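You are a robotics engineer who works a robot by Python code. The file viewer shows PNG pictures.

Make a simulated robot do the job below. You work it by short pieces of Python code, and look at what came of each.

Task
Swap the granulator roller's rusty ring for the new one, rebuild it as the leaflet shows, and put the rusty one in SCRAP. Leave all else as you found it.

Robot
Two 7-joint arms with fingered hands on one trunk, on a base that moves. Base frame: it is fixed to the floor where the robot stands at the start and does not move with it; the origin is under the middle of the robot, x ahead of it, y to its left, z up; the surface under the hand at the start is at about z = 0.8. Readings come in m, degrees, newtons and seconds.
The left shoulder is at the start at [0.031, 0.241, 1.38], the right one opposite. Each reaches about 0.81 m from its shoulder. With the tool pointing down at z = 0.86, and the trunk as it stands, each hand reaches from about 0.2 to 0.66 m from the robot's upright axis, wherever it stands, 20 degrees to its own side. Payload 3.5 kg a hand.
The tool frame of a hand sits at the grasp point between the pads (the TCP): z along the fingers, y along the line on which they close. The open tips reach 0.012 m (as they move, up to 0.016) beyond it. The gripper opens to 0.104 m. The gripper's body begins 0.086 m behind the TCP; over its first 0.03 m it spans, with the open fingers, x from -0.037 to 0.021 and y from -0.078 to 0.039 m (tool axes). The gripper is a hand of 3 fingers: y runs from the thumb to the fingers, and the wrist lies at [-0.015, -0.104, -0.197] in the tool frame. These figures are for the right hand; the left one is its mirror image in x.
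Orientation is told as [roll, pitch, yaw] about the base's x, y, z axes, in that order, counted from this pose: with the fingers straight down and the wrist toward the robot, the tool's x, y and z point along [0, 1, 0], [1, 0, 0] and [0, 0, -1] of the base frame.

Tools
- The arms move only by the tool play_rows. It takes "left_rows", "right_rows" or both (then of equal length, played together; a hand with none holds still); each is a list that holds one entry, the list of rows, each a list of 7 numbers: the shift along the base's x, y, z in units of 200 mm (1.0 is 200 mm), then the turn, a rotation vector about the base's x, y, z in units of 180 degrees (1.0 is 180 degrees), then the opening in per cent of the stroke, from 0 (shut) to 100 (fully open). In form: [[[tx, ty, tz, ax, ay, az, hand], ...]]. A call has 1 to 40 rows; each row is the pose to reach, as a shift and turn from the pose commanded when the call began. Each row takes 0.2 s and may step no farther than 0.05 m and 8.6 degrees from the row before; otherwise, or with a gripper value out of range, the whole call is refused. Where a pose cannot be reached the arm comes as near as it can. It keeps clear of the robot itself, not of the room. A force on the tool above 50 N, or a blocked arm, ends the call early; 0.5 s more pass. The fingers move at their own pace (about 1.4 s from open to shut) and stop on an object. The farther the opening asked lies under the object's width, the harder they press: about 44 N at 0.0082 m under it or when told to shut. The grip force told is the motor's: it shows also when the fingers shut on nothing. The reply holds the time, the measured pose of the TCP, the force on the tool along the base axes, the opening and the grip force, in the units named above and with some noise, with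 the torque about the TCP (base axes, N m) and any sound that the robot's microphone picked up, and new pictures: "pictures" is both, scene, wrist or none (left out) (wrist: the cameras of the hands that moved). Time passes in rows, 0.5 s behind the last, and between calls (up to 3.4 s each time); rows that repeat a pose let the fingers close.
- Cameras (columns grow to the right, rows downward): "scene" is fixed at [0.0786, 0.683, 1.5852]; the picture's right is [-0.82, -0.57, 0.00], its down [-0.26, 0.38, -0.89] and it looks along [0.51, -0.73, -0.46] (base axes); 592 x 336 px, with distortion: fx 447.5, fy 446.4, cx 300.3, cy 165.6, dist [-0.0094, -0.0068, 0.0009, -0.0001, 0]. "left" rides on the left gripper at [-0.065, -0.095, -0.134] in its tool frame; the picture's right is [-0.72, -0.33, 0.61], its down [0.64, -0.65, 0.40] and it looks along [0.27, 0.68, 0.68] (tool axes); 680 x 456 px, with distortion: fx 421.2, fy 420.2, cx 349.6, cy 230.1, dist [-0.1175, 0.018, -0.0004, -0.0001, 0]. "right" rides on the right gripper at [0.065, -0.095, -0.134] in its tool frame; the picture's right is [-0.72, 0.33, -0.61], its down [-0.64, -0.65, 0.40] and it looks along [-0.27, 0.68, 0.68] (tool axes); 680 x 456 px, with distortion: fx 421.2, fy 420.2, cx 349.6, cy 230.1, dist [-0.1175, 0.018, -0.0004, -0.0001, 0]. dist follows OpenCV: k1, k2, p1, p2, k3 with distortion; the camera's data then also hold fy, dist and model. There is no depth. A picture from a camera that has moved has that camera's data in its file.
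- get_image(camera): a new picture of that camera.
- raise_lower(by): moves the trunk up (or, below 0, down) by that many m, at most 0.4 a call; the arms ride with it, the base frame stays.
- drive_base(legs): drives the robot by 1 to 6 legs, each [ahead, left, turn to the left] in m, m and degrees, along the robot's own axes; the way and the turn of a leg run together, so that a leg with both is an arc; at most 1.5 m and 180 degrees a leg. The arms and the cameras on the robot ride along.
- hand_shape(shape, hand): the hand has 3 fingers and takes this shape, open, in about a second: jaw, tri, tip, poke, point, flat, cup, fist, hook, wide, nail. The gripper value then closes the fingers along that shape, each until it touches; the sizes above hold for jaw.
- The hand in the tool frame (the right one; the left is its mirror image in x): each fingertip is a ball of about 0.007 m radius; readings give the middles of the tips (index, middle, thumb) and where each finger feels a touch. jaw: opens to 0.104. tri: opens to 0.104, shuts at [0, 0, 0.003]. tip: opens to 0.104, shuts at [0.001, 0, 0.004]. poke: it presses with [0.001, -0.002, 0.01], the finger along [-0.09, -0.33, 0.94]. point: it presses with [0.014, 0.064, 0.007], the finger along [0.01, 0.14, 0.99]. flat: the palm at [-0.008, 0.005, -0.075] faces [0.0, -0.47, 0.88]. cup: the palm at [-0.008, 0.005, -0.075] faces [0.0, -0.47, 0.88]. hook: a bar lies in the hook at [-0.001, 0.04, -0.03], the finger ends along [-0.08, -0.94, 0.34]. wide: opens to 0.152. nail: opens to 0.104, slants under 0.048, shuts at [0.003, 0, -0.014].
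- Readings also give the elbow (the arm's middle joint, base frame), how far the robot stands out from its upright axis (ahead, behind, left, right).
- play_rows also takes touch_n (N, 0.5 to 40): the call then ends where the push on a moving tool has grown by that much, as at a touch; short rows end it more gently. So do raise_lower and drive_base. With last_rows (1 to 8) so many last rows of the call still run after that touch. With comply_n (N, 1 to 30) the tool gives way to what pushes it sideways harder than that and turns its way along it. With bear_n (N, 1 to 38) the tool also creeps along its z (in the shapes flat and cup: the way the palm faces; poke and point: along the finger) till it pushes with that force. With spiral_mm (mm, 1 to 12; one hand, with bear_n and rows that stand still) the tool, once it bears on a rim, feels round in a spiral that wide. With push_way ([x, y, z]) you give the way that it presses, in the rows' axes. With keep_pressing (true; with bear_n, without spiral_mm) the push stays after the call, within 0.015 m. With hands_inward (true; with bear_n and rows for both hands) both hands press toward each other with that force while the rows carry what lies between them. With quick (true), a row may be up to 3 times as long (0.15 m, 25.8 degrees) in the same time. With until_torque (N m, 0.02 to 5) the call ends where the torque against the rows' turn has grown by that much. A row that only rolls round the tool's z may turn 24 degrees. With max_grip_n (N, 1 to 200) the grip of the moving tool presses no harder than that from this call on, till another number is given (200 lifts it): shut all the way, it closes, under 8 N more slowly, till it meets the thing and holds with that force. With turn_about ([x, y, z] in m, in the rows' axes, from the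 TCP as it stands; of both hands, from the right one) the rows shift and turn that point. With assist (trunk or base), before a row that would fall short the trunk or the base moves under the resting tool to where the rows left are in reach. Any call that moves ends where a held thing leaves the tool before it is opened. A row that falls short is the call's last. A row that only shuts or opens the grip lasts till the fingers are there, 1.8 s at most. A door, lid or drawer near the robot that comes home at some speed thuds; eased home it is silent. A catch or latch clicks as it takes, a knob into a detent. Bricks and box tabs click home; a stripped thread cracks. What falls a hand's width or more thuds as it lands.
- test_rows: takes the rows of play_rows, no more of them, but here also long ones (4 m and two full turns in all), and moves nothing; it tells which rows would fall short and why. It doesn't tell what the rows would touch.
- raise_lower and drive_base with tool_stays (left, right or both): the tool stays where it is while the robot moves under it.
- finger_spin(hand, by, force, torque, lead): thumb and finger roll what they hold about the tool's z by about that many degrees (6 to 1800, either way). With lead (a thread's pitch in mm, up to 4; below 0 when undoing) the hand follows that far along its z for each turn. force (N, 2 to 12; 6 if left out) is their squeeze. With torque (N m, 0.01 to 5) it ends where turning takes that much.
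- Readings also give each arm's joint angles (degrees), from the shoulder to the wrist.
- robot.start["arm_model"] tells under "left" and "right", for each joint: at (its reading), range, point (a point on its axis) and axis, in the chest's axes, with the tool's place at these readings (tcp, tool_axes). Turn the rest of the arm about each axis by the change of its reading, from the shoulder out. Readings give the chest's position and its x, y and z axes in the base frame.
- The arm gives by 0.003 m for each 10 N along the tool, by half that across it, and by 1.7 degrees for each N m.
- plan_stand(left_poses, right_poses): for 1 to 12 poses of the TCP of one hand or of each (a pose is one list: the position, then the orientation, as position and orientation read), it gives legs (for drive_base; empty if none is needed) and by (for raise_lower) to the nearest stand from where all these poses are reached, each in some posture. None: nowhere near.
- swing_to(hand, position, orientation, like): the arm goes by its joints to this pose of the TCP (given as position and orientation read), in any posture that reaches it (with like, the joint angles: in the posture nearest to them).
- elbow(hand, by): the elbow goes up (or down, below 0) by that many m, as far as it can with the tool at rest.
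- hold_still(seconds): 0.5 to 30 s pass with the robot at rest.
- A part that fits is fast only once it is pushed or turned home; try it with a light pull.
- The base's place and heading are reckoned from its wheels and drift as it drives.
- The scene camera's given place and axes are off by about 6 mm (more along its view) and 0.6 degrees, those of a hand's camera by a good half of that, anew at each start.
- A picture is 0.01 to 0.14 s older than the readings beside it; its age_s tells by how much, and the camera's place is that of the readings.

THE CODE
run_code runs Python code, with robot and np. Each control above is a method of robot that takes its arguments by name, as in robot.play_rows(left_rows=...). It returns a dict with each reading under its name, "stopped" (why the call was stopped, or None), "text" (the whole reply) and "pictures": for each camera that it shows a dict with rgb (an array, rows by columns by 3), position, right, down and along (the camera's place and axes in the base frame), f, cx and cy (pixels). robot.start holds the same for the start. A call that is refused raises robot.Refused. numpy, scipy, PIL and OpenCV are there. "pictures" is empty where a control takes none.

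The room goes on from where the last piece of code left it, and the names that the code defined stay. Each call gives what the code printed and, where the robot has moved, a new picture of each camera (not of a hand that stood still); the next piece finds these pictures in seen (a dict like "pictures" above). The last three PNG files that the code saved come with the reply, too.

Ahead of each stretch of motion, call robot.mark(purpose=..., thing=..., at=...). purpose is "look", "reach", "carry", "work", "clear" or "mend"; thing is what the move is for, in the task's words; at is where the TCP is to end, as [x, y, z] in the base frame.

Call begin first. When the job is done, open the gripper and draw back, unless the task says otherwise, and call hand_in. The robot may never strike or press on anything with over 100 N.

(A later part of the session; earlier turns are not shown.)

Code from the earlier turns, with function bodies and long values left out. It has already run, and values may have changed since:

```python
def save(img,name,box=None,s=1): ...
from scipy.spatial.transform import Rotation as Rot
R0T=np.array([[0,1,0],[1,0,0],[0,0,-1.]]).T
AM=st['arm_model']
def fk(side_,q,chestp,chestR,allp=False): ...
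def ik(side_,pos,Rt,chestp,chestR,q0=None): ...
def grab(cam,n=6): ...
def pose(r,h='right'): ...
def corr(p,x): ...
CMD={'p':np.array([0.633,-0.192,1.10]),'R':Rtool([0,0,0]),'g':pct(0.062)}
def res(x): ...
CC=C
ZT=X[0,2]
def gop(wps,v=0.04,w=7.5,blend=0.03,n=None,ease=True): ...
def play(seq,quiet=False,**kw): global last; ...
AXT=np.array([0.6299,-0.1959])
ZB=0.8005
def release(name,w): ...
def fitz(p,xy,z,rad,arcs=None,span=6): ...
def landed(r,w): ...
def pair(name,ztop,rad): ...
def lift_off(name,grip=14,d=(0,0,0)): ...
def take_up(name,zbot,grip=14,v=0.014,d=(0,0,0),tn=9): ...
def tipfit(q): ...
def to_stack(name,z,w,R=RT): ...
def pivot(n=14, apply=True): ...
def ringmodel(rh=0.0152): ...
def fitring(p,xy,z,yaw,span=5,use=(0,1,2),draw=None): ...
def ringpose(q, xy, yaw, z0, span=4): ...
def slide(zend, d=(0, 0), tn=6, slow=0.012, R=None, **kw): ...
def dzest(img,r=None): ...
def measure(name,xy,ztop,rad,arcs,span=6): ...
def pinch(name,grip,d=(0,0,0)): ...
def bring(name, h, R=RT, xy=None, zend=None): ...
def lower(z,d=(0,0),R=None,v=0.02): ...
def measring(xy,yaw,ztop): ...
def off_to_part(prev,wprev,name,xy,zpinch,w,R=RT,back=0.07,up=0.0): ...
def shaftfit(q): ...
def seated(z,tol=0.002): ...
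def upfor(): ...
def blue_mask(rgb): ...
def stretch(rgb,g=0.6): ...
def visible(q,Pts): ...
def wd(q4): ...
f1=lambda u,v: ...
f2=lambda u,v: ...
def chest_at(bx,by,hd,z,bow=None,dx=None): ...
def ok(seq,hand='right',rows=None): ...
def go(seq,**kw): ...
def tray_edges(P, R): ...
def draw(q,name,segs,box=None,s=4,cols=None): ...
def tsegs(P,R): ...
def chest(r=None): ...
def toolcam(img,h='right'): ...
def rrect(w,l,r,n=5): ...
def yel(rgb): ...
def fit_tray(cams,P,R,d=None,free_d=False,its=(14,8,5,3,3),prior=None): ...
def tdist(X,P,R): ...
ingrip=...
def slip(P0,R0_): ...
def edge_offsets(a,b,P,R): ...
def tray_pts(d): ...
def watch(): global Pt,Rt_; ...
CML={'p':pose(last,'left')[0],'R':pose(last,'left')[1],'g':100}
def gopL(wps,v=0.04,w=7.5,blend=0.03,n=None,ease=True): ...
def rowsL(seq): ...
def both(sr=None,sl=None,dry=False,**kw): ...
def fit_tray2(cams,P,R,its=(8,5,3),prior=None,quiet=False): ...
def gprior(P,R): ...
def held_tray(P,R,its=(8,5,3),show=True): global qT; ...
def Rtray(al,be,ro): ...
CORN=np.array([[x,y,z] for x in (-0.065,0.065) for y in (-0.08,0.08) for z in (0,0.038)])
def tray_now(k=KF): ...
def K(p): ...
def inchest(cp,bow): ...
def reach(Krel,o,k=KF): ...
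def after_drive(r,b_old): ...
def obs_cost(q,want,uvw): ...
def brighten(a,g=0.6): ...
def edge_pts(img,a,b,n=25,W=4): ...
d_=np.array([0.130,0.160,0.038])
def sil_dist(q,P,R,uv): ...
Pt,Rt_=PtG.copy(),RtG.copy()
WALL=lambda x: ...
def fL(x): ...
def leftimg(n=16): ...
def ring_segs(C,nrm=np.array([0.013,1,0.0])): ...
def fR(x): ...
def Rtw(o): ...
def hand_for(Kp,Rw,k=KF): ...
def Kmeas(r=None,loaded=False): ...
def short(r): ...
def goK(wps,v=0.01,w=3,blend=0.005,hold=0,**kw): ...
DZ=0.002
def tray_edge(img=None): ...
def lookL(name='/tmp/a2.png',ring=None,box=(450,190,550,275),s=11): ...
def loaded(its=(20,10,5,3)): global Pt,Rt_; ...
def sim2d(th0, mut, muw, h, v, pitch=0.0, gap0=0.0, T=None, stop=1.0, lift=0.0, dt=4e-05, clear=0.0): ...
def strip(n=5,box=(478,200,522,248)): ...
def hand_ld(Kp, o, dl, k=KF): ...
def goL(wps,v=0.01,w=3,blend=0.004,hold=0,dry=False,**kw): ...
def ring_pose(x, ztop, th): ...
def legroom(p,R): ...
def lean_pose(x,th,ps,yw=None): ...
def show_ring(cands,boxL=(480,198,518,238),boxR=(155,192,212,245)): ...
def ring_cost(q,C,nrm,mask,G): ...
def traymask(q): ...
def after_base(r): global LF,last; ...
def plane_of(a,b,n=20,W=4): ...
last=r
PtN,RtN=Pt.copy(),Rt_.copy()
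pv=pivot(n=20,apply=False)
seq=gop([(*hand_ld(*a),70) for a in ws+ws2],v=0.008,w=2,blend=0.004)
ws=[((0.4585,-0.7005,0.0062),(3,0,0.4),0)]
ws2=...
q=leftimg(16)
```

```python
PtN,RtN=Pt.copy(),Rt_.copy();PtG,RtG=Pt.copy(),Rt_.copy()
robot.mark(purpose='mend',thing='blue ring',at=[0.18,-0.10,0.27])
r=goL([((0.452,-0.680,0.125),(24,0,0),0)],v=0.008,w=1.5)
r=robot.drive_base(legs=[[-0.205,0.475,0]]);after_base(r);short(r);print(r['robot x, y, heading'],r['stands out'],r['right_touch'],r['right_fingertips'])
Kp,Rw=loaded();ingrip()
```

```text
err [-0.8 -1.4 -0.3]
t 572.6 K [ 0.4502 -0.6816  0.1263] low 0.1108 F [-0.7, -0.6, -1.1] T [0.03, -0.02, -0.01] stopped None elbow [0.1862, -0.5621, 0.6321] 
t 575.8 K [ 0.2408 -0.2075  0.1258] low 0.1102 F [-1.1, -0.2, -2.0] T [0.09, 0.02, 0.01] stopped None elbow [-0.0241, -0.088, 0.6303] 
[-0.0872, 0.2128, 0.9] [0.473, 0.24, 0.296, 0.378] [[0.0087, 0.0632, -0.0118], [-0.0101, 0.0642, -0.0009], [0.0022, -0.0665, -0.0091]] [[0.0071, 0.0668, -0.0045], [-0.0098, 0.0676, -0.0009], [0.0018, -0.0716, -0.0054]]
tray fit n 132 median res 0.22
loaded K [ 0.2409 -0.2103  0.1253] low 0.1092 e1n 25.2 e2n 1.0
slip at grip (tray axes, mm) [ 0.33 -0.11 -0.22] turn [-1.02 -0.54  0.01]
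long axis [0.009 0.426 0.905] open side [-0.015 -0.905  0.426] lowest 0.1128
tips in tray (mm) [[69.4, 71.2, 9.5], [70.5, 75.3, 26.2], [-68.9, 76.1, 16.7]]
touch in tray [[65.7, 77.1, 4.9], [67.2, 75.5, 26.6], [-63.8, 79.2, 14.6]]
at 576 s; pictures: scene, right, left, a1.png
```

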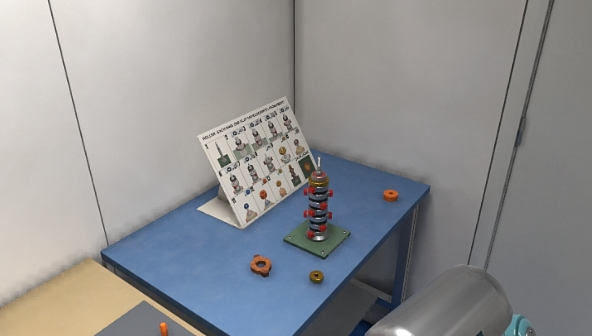

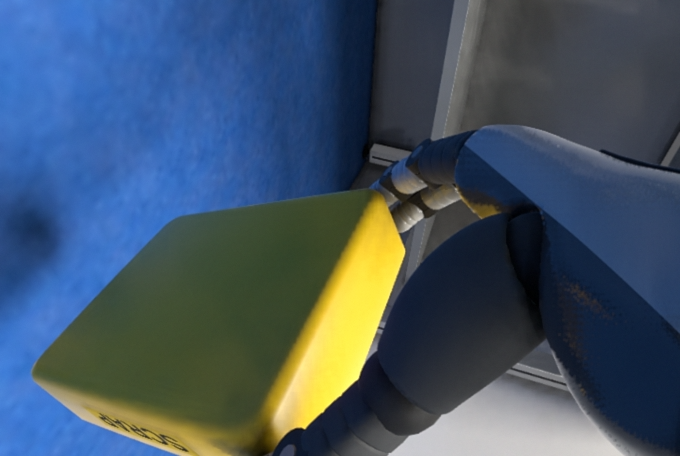

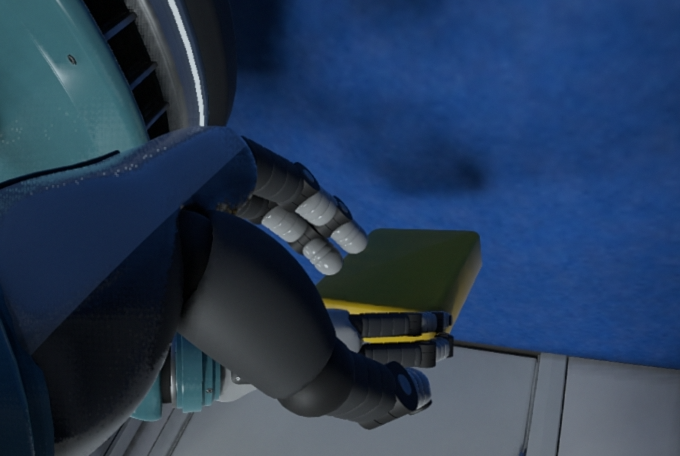

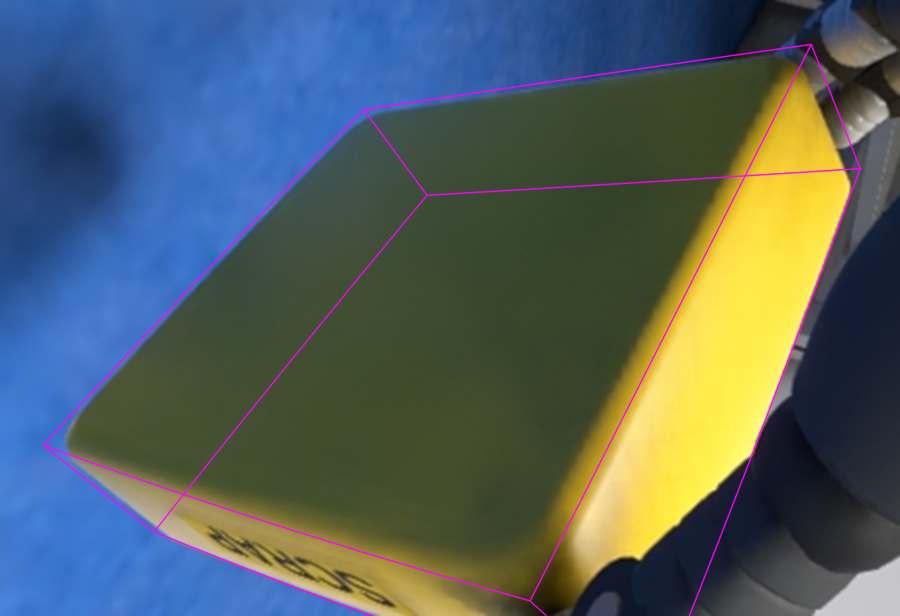

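```python
import inspect
names=['Rtool','tcp','pct','gop','chain','ok','go','play','gopL','both','pivot','pose','chest','ik','fk','grab','camR','corr','toolcam','save','draw','tsegs','brighten','edge_pts','onz','tri','proj','ring_segs','held_tray','fit_tray','fit_tray2','tray_pts','tdist','loaded','ingrip','hand_for','hand_ld','goL','short','after_base','after_drive']
for c in ['left','right','scene']:
    q=robot.get_image(camera=c)
    im=q['pictures'][c] if 'pictures' in q else q
    from PIL import Image
    Image.fromarray(im['rgb']).save(f'/tmp/now_{c}.png')
print(q.keys())
```

```text
dict_keys(['stopped', 'text', 'taken', 'pictures'])
at 576 s; pictures: now_left.png, now_right.png, now_scene.png
```

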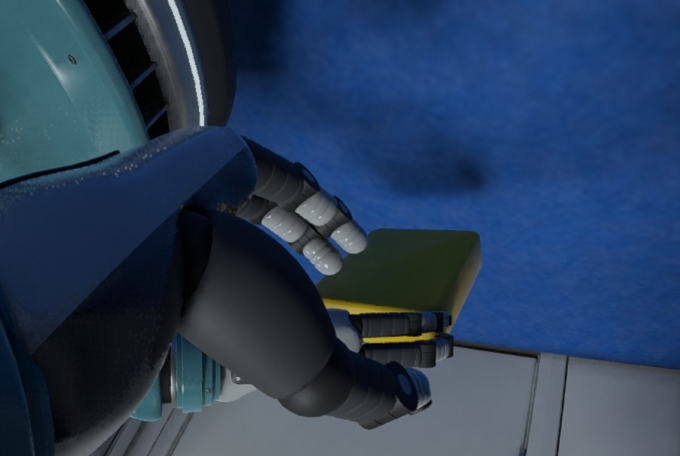

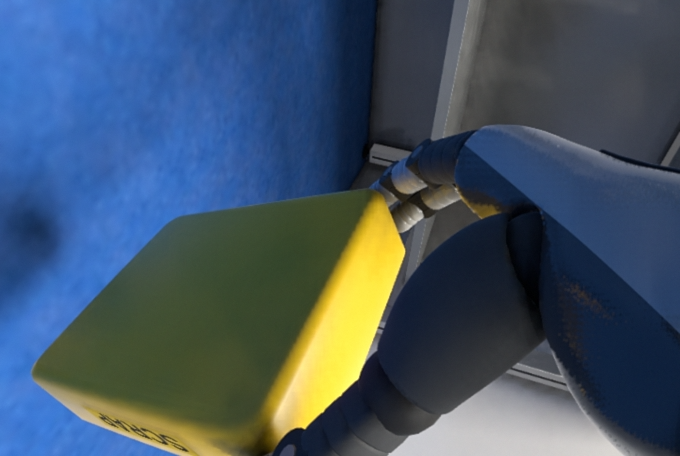

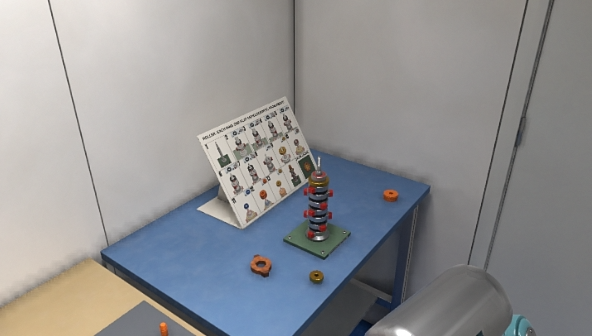

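```python
robot.mark(purpose='mend',thing='SCRAP tray with the blue ring',at=[0.18,-0.128,0.603])
r=robot.raise_lower(by=0.347);last=r
print(r['text'])
after_drive(r,np.zeros(3))
Pt0,Rt0_=Pt.copy(),Rt_.copy()
Pt,Rt_=held_tray(Pt,Rt_)
print('tray moved in grip mm',np.round((Pt-Pt0)*1000,1),'deg',np.round(np.degrees(Rot.from_matrix(Rt_@Rt0_.T).as_rotvec()),1))
ingrip(r)
```

```text
time: 580.6
left_position: [0.2975, 0.0333, 0.7161]
left_orientation: [62.5, 56.5, 168.9]
left_wrist_force: [0.7, 0.8, -0.1]
left_wrist_torque: [0.01, -0.01, 0.0]
left_gripper_width: 0.0618
left_finger_force: 0.0
left_shape: jaw
left_fingertips: [[-0.0053, 0.038, 0.0041], [0.0112, 0.0381, 0.0037], [-0.001, -0.0402, 0.0026]]
left_joint angles: [43.0, -12.8, -78.6, 29.3, 98.4, -42.4, 132.4]
left_elbow: [0.1404, 0.3669, 1.0258]
right_position: [0.1805, -0.1257, 0.6033]
right_orientation: [-51.0, 1.4, -0.2]
right_wrist_force: [0.2, 0.0, -1.4]
right_wrist_torque: [0.05, 0.0, 0.01]
right_gripper_width: 0.126
right_finger_force: 35.9
right_shape: wide
right_fingertips: [[0.0071, 0.0668, -0.0045], [-0.0098, 0.0676, -0.0009], [0.0017, -0.0711, -0.0043]]
right_touch: [[0.0087, 0.0637, -0.0115], [-0.0102, 0.0643, -0.0012], [0.0021, -0.0668, -0.0089]]
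right_joint angles: [-9.4, 9.8, -26.6, 63.9, -73.1, -58.0, 59.9]
right_elbow: [-0.0828, -0.0633, 0.9578]
trunk travel left (down, up): [-0.348, 0.406]
robot x, y, heading: [-0.0874, 0.2132, 0.9]
stands out: [0.488, 0.24, 0.304, 0.364]
chest position: [-0.0555, 0.2145, 1.2537]
chest axes: [[0.9956, 0.014, -0.093], [-0.014, 0.9999, 0.0], [0.093, 0.0013, 0.9957]]
the left hand was carried 0.026 m aside
tray fit n 134 median res 0.33
tray moved in grip mm [ 0.3  0.3 -0. ] deg [0.  0.2 0.1]
long axis [0.01  0.418 0.908] open side [-0.015 -0.908  0.418] lowest 0.4592
tips in tray (mm) [[69.1, 71.3, 9.5], [70.3, 75.5, 26.2], [-68.6, 75.4, 17.4]]
touch in tray [[66.0, 76.9, 5.0], [67.0, 76.0, 26.5], [-64.3, 79.3, 14.9]]
at 581 s; pictures: scene, right, left, a1.png
```

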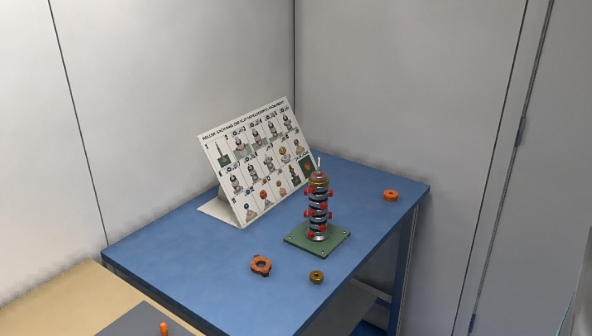

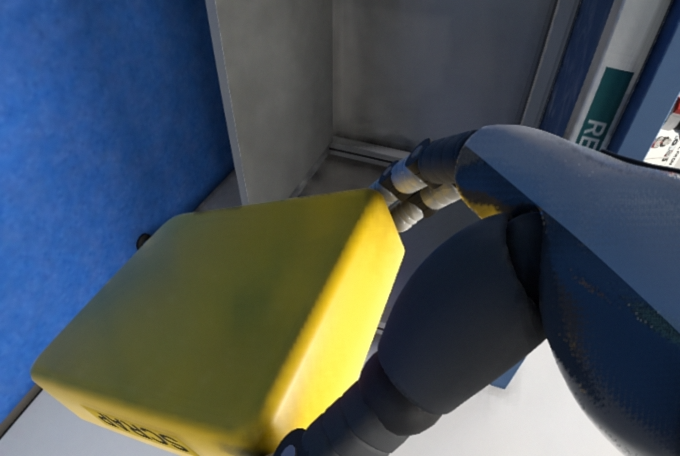

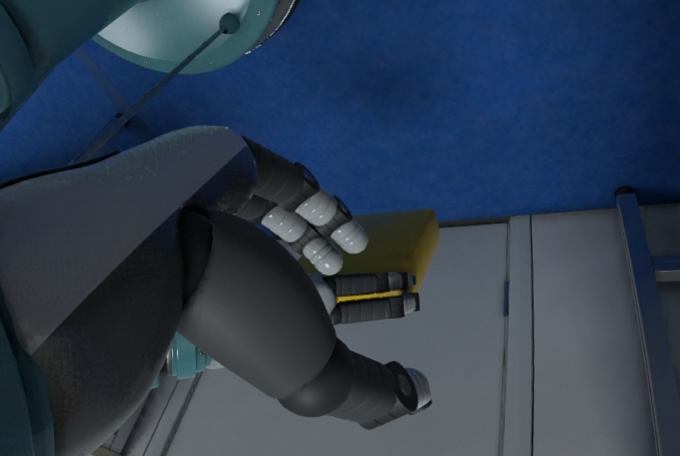

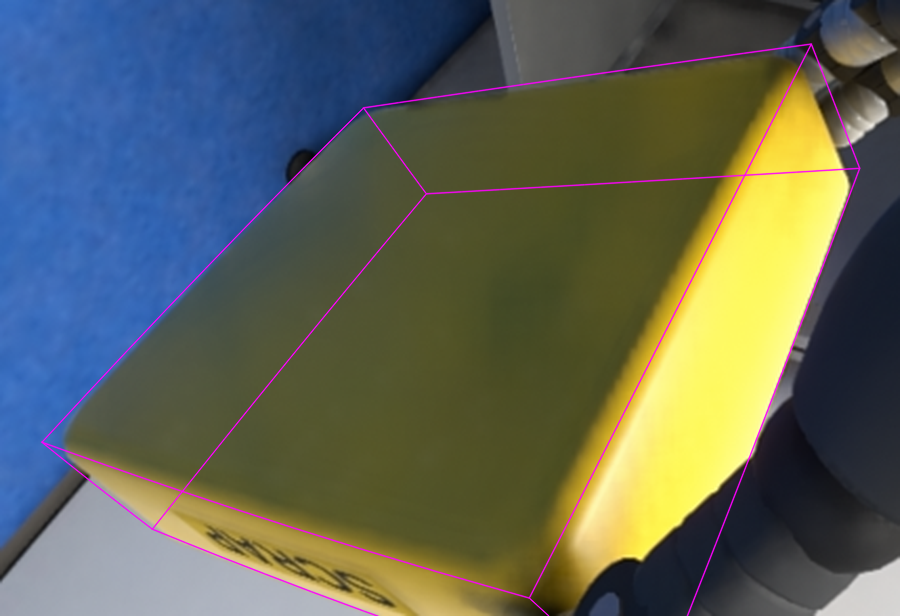

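```python
cp,cR=chest()
qL=np.array(last['left_joint angles']);qR=np.array(last['right_joint angles'])
qLo=np.array([20.8,26.6,1.1,111.3,84.2,-65.3,-34.3])
for t in np.linspace(0,1,11):
    p,R,pts=fk('left',qL*(1-t)+qLo*t,cp,cR,True)
    print(round(t,1),np.round(p,3),'z',np.round(R[:,2],2),'wrist',np.round(pts[5],3),'elbow',np.round(pts[3],3))
print(AM['right']['range'])
print('Pt',Pt,'\nRt_',Rt_)
# wooden table edge from scene camera
sc=grab('scene',4)
save(sc['rgb'],'/tmp/a1.png',s=2)
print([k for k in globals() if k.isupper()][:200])
```

```text
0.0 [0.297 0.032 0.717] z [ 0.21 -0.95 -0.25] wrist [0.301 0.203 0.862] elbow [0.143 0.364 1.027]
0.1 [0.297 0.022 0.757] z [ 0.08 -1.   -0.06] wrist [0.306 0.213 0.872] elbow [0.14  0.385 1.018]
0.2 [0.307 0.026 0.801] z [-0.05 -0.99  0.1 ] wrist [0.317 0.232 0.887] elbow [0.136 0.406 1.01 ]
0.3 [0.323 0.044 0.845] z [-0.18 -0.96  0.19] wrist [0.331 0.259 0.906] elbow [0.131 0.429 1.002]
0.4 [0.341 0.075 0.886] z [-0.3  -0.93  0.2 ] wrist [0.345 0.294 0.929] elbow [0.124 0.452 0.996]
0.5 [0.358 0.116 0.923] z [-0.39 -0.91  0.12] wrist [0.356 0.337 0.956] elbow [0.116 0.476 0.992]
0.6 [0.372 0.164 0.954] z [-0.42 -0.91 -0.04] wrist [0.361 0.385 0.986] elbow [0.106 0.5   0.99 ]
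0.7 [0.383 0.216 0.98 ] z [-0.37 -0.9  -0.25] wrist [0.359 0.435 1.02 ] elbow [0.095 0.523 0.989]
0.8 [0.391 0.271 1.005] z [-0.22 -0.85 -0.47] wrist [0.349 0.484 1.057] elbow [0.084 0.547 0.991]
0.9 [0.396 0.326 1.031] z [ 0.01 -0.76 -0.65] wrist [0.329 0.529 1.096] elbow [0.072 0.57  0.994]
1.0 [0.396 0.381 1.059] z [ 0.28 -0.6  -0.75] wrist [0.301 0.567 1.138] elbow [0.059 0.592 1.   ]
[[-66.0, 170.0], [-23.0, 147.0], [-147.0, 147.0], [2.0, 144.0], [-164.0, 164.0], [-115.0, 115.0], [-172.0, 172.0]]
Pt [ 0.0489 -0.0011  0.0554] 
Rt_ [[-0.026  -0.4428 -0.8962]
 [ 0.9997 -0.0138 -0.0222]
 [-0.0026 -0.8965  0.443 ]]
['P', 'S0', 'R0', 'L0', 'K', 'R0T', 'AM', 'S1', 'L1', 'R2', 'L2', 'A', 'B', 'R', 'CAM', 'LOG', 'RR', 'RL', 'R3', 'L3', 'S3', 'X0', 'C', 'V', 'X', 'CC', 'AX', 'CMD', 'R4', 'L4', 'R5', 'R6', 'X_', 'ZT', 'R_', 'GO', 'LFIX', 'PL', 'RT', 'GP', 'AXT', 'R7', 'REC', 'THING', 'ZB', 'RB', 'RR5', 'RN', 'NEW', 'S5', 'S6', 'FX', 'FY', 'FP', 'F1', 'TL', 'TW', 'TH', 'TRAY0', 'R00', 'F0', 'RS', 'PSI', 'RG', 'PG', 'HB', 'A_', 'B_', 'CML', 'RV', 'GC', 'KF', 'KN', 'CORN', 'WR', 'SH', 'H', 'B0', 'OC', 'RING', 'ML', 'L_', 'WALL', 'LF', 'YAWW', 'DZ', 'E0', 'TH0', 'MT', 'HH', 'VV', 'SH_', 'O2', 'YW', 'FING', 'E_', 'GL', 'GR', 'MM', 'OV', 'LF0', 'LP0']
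at 581 s; pictures: a1.png
```

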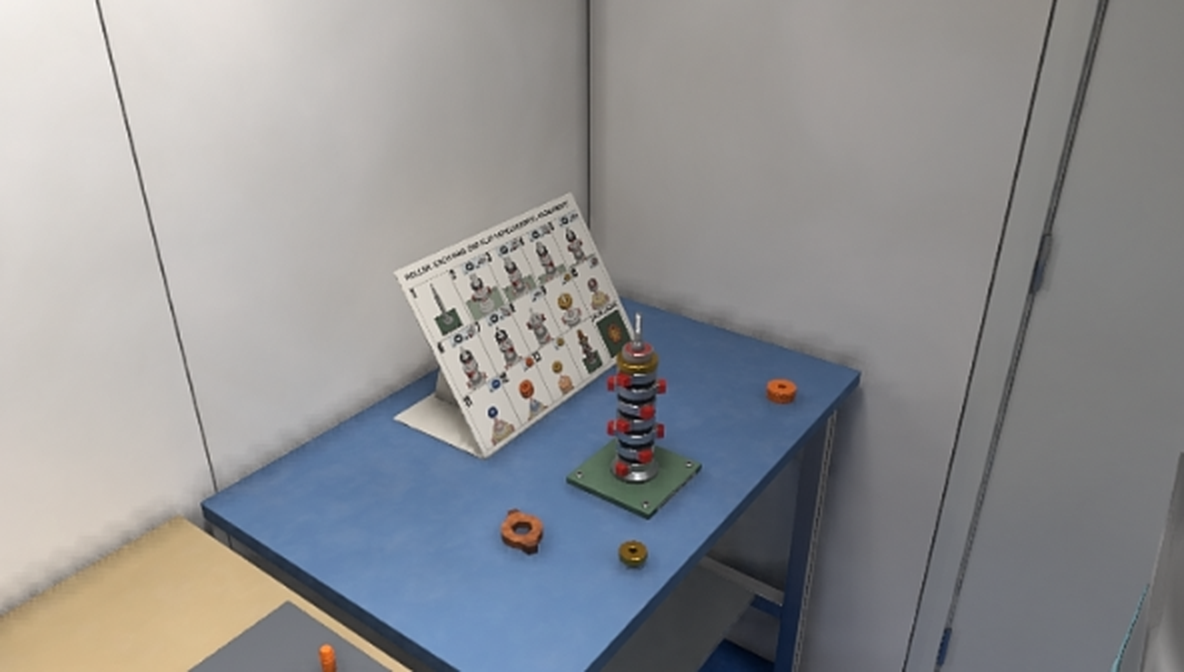

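```python
pL,RL_=fk('left',qLo,cp,cR)
def rpy_of(R): return Rot.from_matrix(R@R0T.T).as_euler('xyz',degrees=True)
print(np.round(pL,3),np.round(rpy_of(RL_),1))
robot.mark(purpose='mend',thing='left hand out of the way of the SCRAP tray',at=[float(v) for v in np.round(pL,3)])
r=robot.swing_to(hand='left',position=[float(v) for v in pL],orientation=[float(v) for v in rpy_of(RL_)],like=[float(v) for v in qLo]);last=r
CML['p'],CML['R']=pose(r,'left')
print(r['stopped'],r['left_position'],r['left_joint angles'],r['right_position'],r['right_joint angles'],r['chest position'])
def Rtray(phi,psi): return Rot.from_euler('z',psi,degrees=True).as_matrix()@Rot.from_euler('x',90-phi,degrees=True).as_matrix()
def Rhand(phi,psi): return Rtray(phi,psi)@Rt_.T
cp,cR=chest();q=np.array(r['right_joint angles'])
for p,phi,psi in [((0.22,-0.11,0.7),24,-3),((0.29,-0.07,0.85),20,-10),((0.36,-0.02,0.98),17,-18),((0.45,0.03,1.0),15,-28),((0.53,0.045,1.0),15,-35)]:
    q,e,el=ik('right',np.array(p),Rhand(phi,psi),cp,cR,q)
    X=np.array(p)+(Pt+CORN@Rt_.T)@Rhand(phi,psi).T
    print(p,np.round(q),round(e,1),np.round(el,2),'tray xmax %.3f zmin %.3f ymin %.3f'%(X[:,0].max(),X[:,2].min(),X[:,1].min()))
cp2=cp+[0.293,0.003,0]
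for psi in (-20,-35,-45):
  for phi in (15,0):
    Rw=Rtray(phi,psi);R=Rhand(phi,psi);p=np.array([0.835,0.062,ZB+0.08])-R@Pt
    q2,e,el=ik('right',p,R,cp2,cR,q);print(psi,phi,np.round(p,3),np.round(rpy_of(R)),np.round(q2),round(e,1))
```

```text
[0.396 0.381 1.059] [-10.1 -40.2 -49.1]
None [0.3958, 0.3803, 1.0577] [27.0, 52.0, -23.2, 111.4, 102.8, -37.5, -36.5] [0.1806, -0.1259, 0.6038] [-9.3, 9.8, -26.6, 63.6, -73.2, -58.0, 60.1] [-0.0546, 0.2157, 1.2538]
(0.22, -0.11, 0.7) [-14.  11. -24.  92. -61. -67.  35.] 0.0 [-0.1  -0.07  0.96] tray xmax 0.284 zmin 0.554 ymin -0.192
(0.29, -0.07, 0.85) [ -2.   2. -21. 114. -54. -88.   7.] 0.0 [-0.04 -0.03  0.95] tray xmax 0.355 zmin 0.701 ymin -0.149
(0.36, -0.02, 0.98) [  23.  -11.  -20.  109.  -61. -106.   -7.] 0.0 [0.08 0.05 0.98] tray xmax 0.426 zmin 0.830 ymin -0.098
(0.45, 0.03, 1.0) [  48.  -14.  -21.   74.  -53. -111.   14.] 0.0 [0.18 0.06 1.06] tray xmax 0.515 zmin 0.849 ymin -0.050
(0.53, 0.045, 1.0) [ 80. -21.  -8.  11. -50. -93.  41.] 8.3 [0.25 0.09 1.21] tray xmax 0.593 zmin 0.849 ymin -0.038
-20 15 [0.837 0.061 0.954] [-41.   1. -19.] [ 76. -17. -50.  15. -11. -85.  40.] 0.0
-20 0 [0.831 0.043 0.952] [-26.   1. -19.] [ 82. -18.  15.   2. -63. -74.  41.] 30.5
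-35 15 [0.837 0.06  0.954] [-41.   1. -34.] [ 76. -21. -10.  11. -48. -87.  45.] 25.6
-35 0 [0.826 0.045 0.952] [-26.   1. -34.] [ 64. -11. -25.  41. -28. -96.  44.] 0.0
-45 15 [0.837 0.06  0.954] [-41.   1. -44.] [ 77. -20.  -8.  11. -48. -91.  51.] 42.0
-45 0 [0.823 0.047 0.952] [-26.   1. -44.] [ 77. -18.  -9.  12. -40. -89.  57.] 0.4
at 584 s; pictures: scene, left
```

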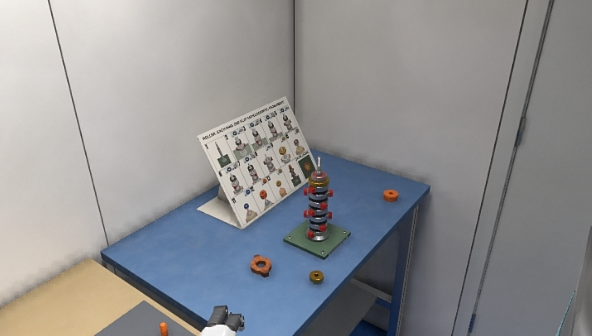

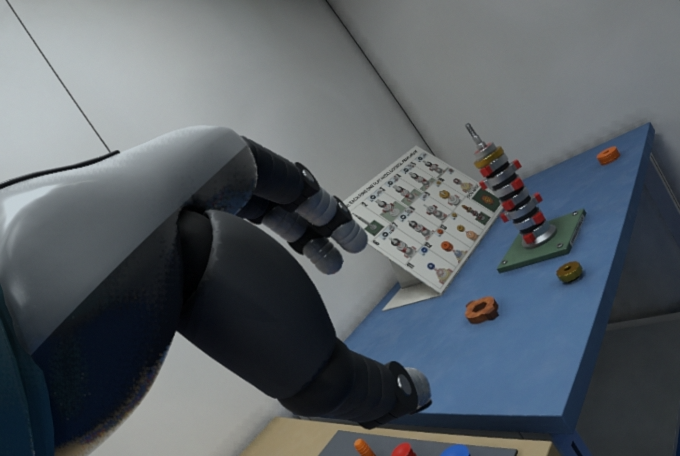

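```python
CMD['p'],CMD['R']=pose(last);CMD['g']=70.0
wps=[(np.array(p),Rhand(phi,psi),70) for p,phi,psi in [((0.22,-0.11,0.7),24,-3),((0.29,-0.07,0.85),21,-9),((0.365,-0.025,0.975),18,-15),((0.43,0.015,0.99),15,-20)]]
seq=gop(wps,v=0.028,w=4,blend=0.04)
worst=9
for p,R,g in seq:
    X=p+(Pt+CORN@Rt_.T)@R.T
    d=np.maximum(0.475-X[:,0].max(),X[:,2].min()-ZB);worst=min(worst,d)
print(len(seq),'least clearance to bench',round(worst,3))
if worst>0.025 and ok(seq):
    robot.mark(purpose='mend',thing='SCRAP tray with the blue ring',at=[0.43,0.015,0.99])
    r=play(seq,pictures='none')
    Pt0,Rt0_=Pt.copy(),Rt_.copy()
    Pt,Rt_=held_tray(Pt,Rt_)
    print('tray moved in grip mm',np.round((Pt-Pt0)*1000,1),'deg',np.round(np.degrees(Rot.from_matrix(Rt_@Rt0_.T).as_rotvec()),1))
    ingrip(r)
```

```text
20 least clearance to bench 0.027
time: 588.7 | right_position: [0.4291, 0.0135, 0.9901] | right_orientation: [-41.8, 0.8, -19.0] | right_wrist_force: [0.6, -0.2, -1.8] | right_wrist_torque: [0.02, 0.03, 0.0] | right_gripper_width: 0.1255 | right_finger_force: 35.7 | right_fingertips: [[0.0071, 0.0668, -0.0045], [-0.0098, 0.0676, -0.0009], [0.0012, -0.0711, -0.005]] | right_touch: [[0.0086, 0.0641, -0.0109], [-0.0098, 0.0642, -0.0008], [0.0015, -0.0659, -0.0085]] | right_joint angles: [42.4, -3.5, -31.6, 88.3, -41.6, -115.0, 12.2] | right_elbow: [0.1699, 0.0142, 1.0267] | right joints allow a turn about the tool's z of: [50.0, -70.0]
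   err [-0.9 -1.5  0.1]
tray fit n 168 median res 0.38
tray moved in grip mm [-0.5  0.   0.5] deg [ 0.  -0.2 -0.3]
long axis [0.092 0.246 0.965] open side [-0.325 -0.908  0.262] lowest 0.8397
tips in tray (mm) [[68.8, 71.7, 9.4], [69.9, 75.9, 26.1], [-69.0, 76.2, 16.8]]
touch in tray [[66.1, 76.8, 5.2], [66.5, 75.8, 26.2], [-63.8, 79.2, 14.9]]
at 589 s; pictures: scene, right, a1.png
```

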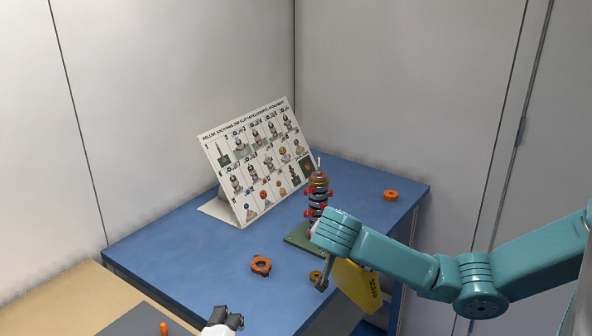

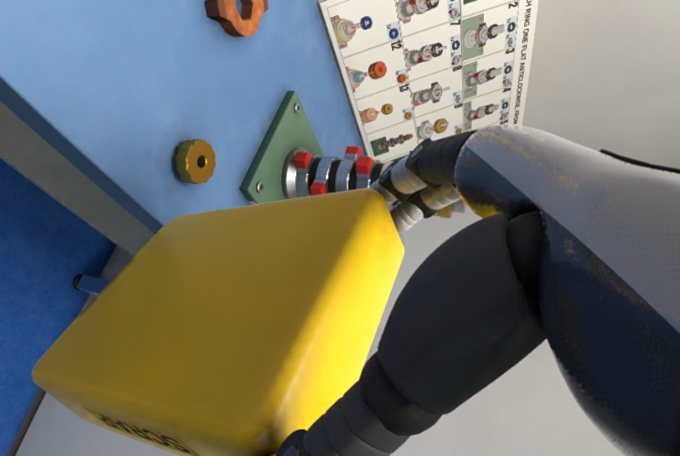

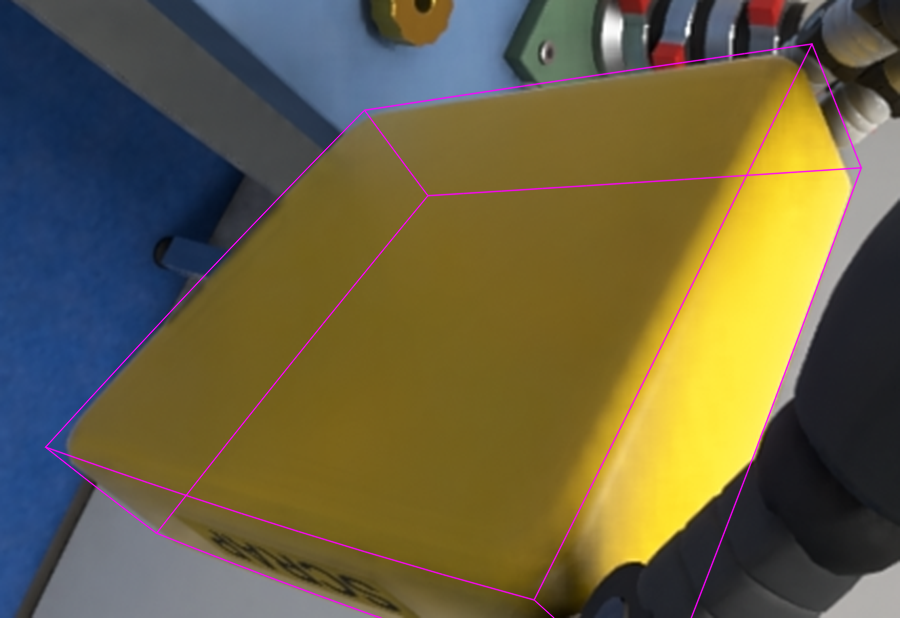

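```python
def camH(h,n=6):
    img=grab(h,n);q=corr(img,CC[h]);return q
def circ(c,rad,n=40):
    a=np.linspace(0,2*np.pi,n);return np.array(c)+rad*np.c_[np.cos(a),np.sin(a),0*a]
qr=camH('right');ql=camH('left')
known=[circ([0.539,-0.049,0.817],0.0175),circ([0.680,-0.005,0.8145],0.016),circ([*AXT[:2],1.010],0.02),circ([*AXT[:2],ZT],0.005),circ([0.549,-0.5145,0.822],0.023),
       np.array([[0.475,-0.674,ZB],[0.475,0.19,ZB]]),np.array([[0.475,0.19,ZB],[1.08,0.19,ZB]]),np.array([[0.835,-0.11,ZB],[0.835,-0.52,ZB]])]
draw(qr,'/tmp/a1.png',known[:2]+[np.array([[0.475,-0.3,ZB],[0.475,0.05,ZB]]),known[-1]],box=(0,0,480,300),s=2.2)
draw(ql,'/tmp/a2.png',known,box=(380,100,680,456),s=2.8)
print(CC)
```

```text
{'right': array([-0.0003,  0.0011,  0.0002, -0.0035,  0.0001,  0.0022]), 'left': array([-0.001 ,  0.0018, -0.0012, -0.0049, -0.0049, -0.0036]), 'scene': array([ 0.0007, -0.0003,  0.0004, -0.007 ,  0.0001, -0.0046])}
at 589 s; pictures: a1.png, a2.png
```

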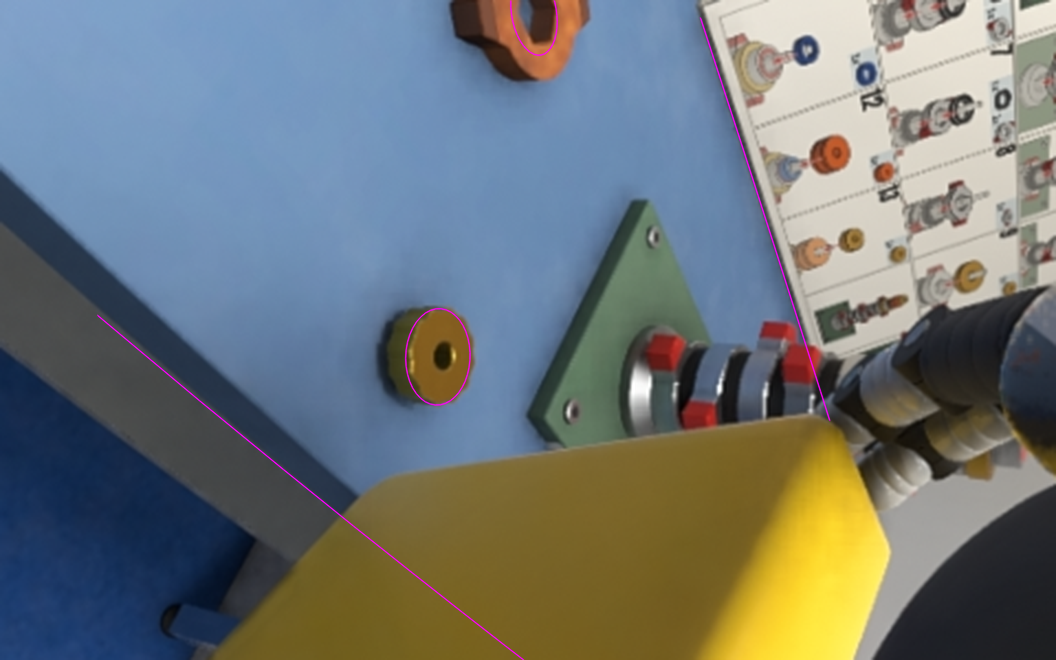

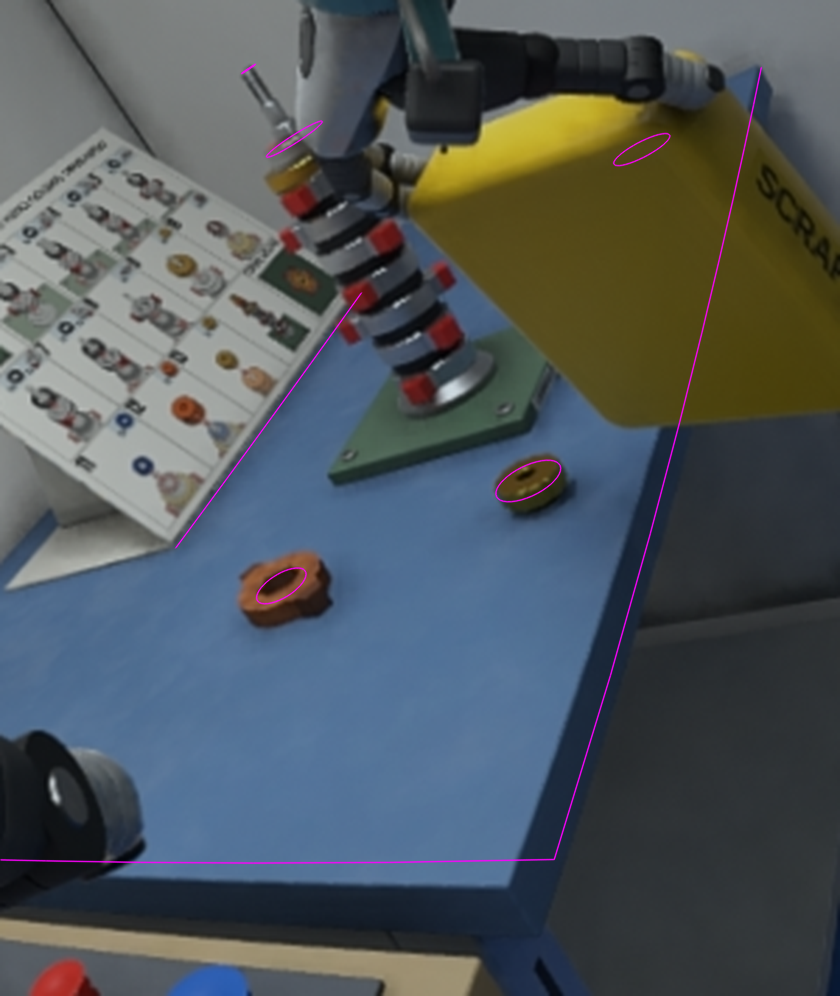

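```python
robot.mark(purpose='mend',thing='SCRAP tray with the blue ring',at=[0.722,0.01,0.99])
r=robot.drive_base(legs=[[0.293,0.001,-0.6]]);last=r
after_drive(r,np.zeros(3))
print(r['stopped'],r['robot x, y, heading'],r['right_position'],r['right_orientation'],r['right_joint angles'],r['left_position'],r['chest position'],r.get('sound'))
Pt0,Rt0_=Pt.copy(),Rt_.copy()
Pt,Rt_=held_tray(Pt,Rt_,show=False)
print('tray moved in grip mm',np.round((Pt-Pt0)*1000,1),'deg',np.round(np.degrees(Rot.from_matrix(Rt_@Rt0_.T).as_rotvec()),1))
ingrip(r)
ql=camH('left');qs=corr(grab('scene',6),CC['scene'])
p,R=pose(r)
sg=tsegs(p+R@Pt,R@Rt_)
draw(ql,'/tmp/a1.png',sg+known[:2]);draw(qs,'/tmp/a2.png',sg)
```

```text
None [0.2013, 0.2177, 0.4] [0.7188, 0.0126, 0.9869] [-41.3, 1.1, -19.3] [42.2, -3.5, -31.2, 88.6, -41.2, -114.9, 12.1] [0.6879, 0.3794, 1.0583] [0.2342, 0.2168, 1.2541] None
tray fit n 169 median res 0.24
tray moved in grip mm [ 0.3 -0.4 -0.4] deg [-0.   0.5 -0. ]
long axis [0.091 0.238 0.967] open side [-0.331 -0.909  0.254] lowest 0.8365
tips in tray (mm) [[69.2, 71.5, 9.2], [71.3, 76.3, 27.4], [-68.6, 76.2, 16.6]]
touch in tray [[66.3, 76.2, 6.4], [67.3, 76.5, 26.5], [-63.3, 79.0, 15.2]]
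at 591 s; pictures: scene, right, left, a1.png, a2.png
```

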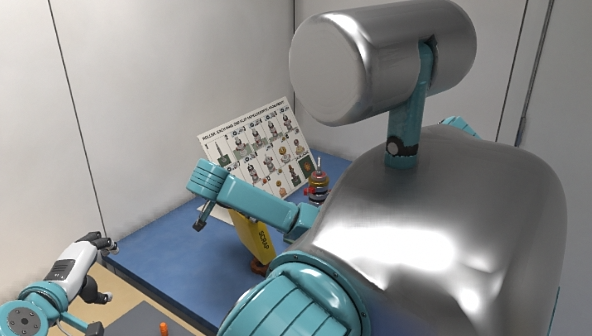

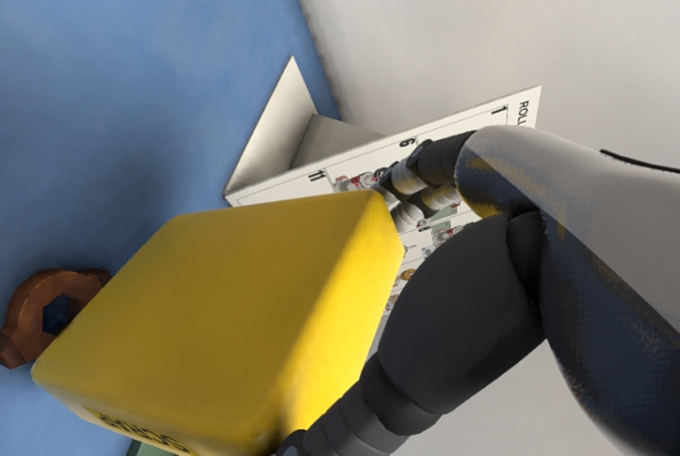

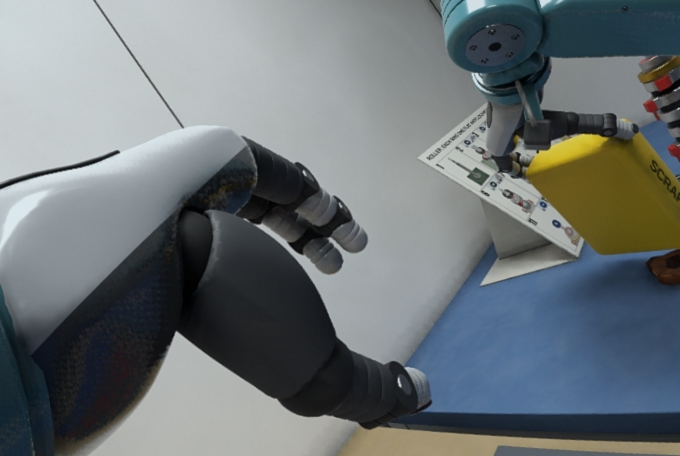

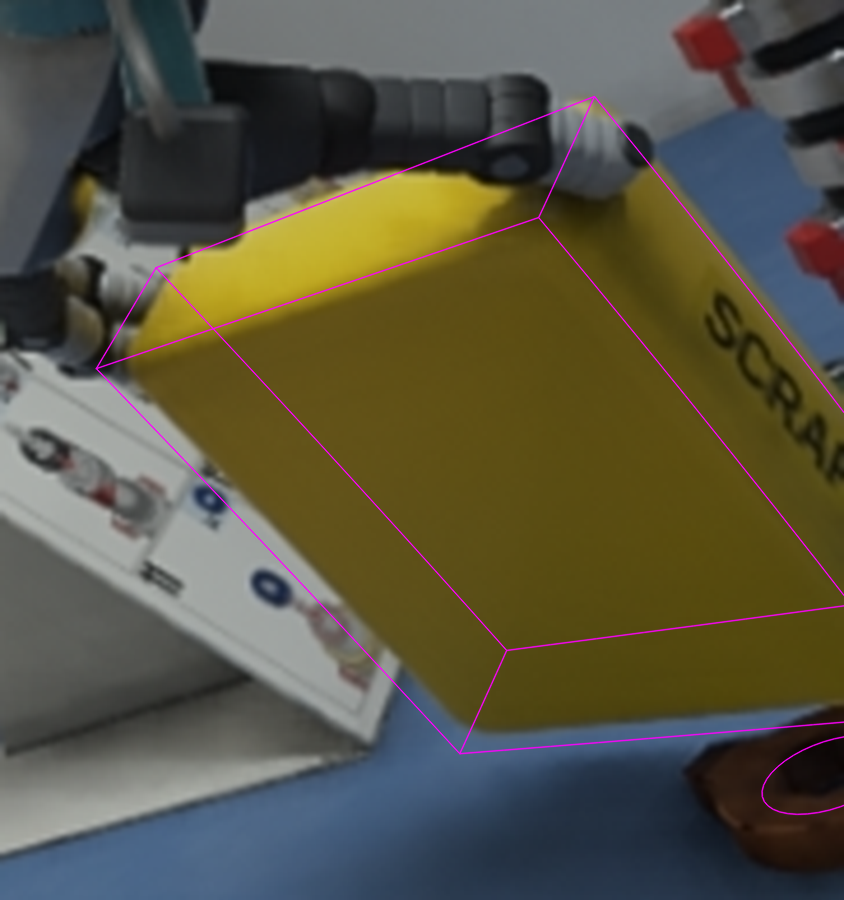

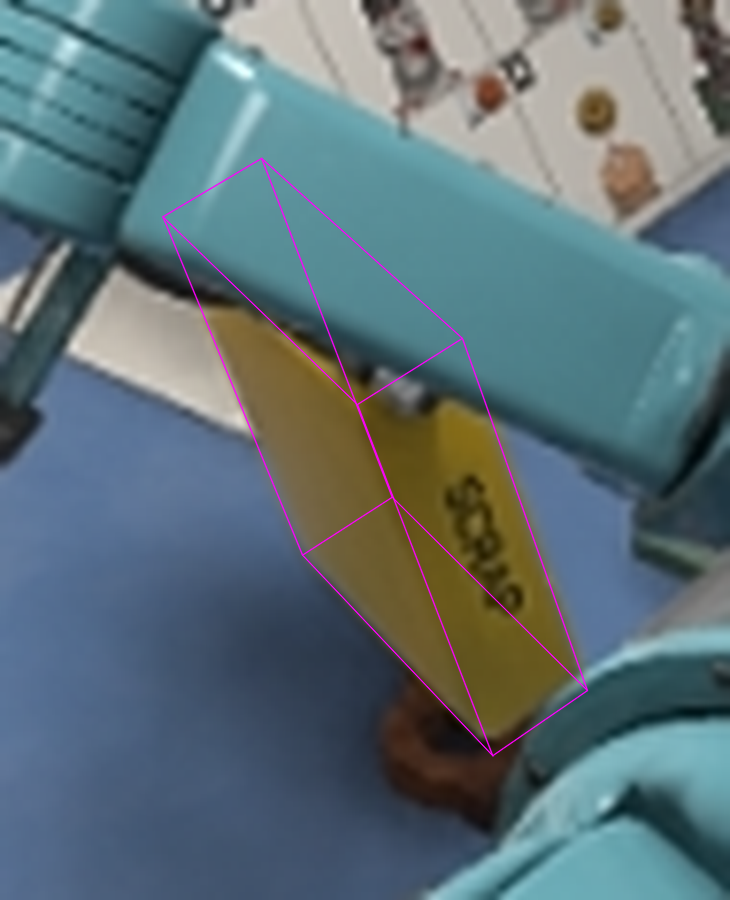

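```python
SPOT=np.array([0.828,0.062]);PSI2=-35
def hand_at(c,phi,psi): 
    R=Rhand(phi,psi);return np.array(c)-R@Pt,R
pA,RA=hand_at([0.79,0.04,ZB+0.08+0.028],9,-28)
pB,RB_=hand_at([*SPOT,ZB+0.08+0.005],0.5,PSI2)
seq=gop([(pA,RA,70),(pB,RB_,70)],v=0.016,w=2.5,blend=0.02)
print(len(seq),np.round(pB,4),[round((p+(Pt+CORN@Rt_.T)@R.T)[:,2].min(),3) for p,R,g in seq])
if ok(seq):
    robot.mark(purpose='mend',thing='SCRAP tray with the blue ring',at=[float(v) for v in np.round(pB,3)])
    r=play(seq,pictures='none')
    Pt0,Rt0_=Pt.copy(),Rt_.copy()
    Pt,Rt_=held_tray(Pt,Rt_,show=False)
    print('tray moved in grip mm',np.round((Pt-Pt0)*1000,1),'deg',np.round(np.degrees(Rot.from_matrix(Rt_@Rt0_.T).as_rotvec()),1))
    ingrip(r)
    ql=camH('left');qs=corr(grab('scene',6),CC['scene']);qr=camH('right')
    p,R=pose(r)
    sg=tsegs(p+R@Pt,R@Rt_)
    draw(ql,'/tmp/a1.png',sg);draw(qs,'/tmp/a2.png',sg)
    Pw,Rw=fit_tray2([ql,qs,qr],p+R@Pt,R@Rt_)
    print('joint fit',np.round(Pw,4),np.round(Rw,3),'low',(Pw+tray_pts(d_)@Rw.T)[:,2].min())
```

```text
11 [0.8197 0.0457 0.9571] [np.float64(0.835), np.float64(0.834), np.float64(0.833), np.float64(0.832), np.float64(0.83), np.float64(0.826), np.float64(0.821), np.float64(0.816), np.float64(0.81), np.float64(0.807), np.float64(0.806)]
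time: 593.5 | right_position: [0.8173, 0.046, 0.9583] | right_orientation: [-27.2, 0.8, -34.0] | right_wrist_force: [-0.9, -0.9, -1.4] | right_wrist_torque: [0.0, 0.01, 0.02] | right_gripper_width: 0.1255 | right_finger_force: 36.0 | right_fingertips: [[0.0056, 0.0668, -0.0034], [-0.0114, 0.0685, -0.0007], [0.0012, -0.0711, -0.005]] | right_touch: [[0.0069, 0.0637, -0.0105], [-0.0116, 0.0642, -0.0016], [0.001, -0.066, -0.0077]] | right_joint angles: [67.7, -7.6, -39.0, 40.0, -13.5, -99.3, 48.9] | right_elbow: [0.5273, 0.0371, 1.1312] | right joints allow a turn about the tool's z of: [10.0, -90.0]
   err [-2.4  0.3  1.2]
tray fit n 168 median res 0.26
tray moved in grip mm [-1.5 -0.1  1.2] deg [-0.2 -1.3 -0.1]
long axis [0.015 0.027 1.   ] open side [-0.571 -0.821  0.031] lowest 0.8051
tips in tray (mm) [[69.4, 71.2, 11.0], [71.4, 76.0, 27.5], [-68.4, 76.4, 16.2]]
touch in tray [[66.3, 77.1, 6.8], [67.1, 76.9, 27.3], [-63.3, 78.9, 15.2]]
tray fit n 272 median res 0.54
joint fit [0.8243 0.0598 0.8856] [[ 0.823  0.016 -0.568]
 [-0.568  0.019 -0.823]
 [-0.003  1.     0.025]] low 0.8055620376237339
at 594 s; pictures: scene, right, a1.png, a2.png
```

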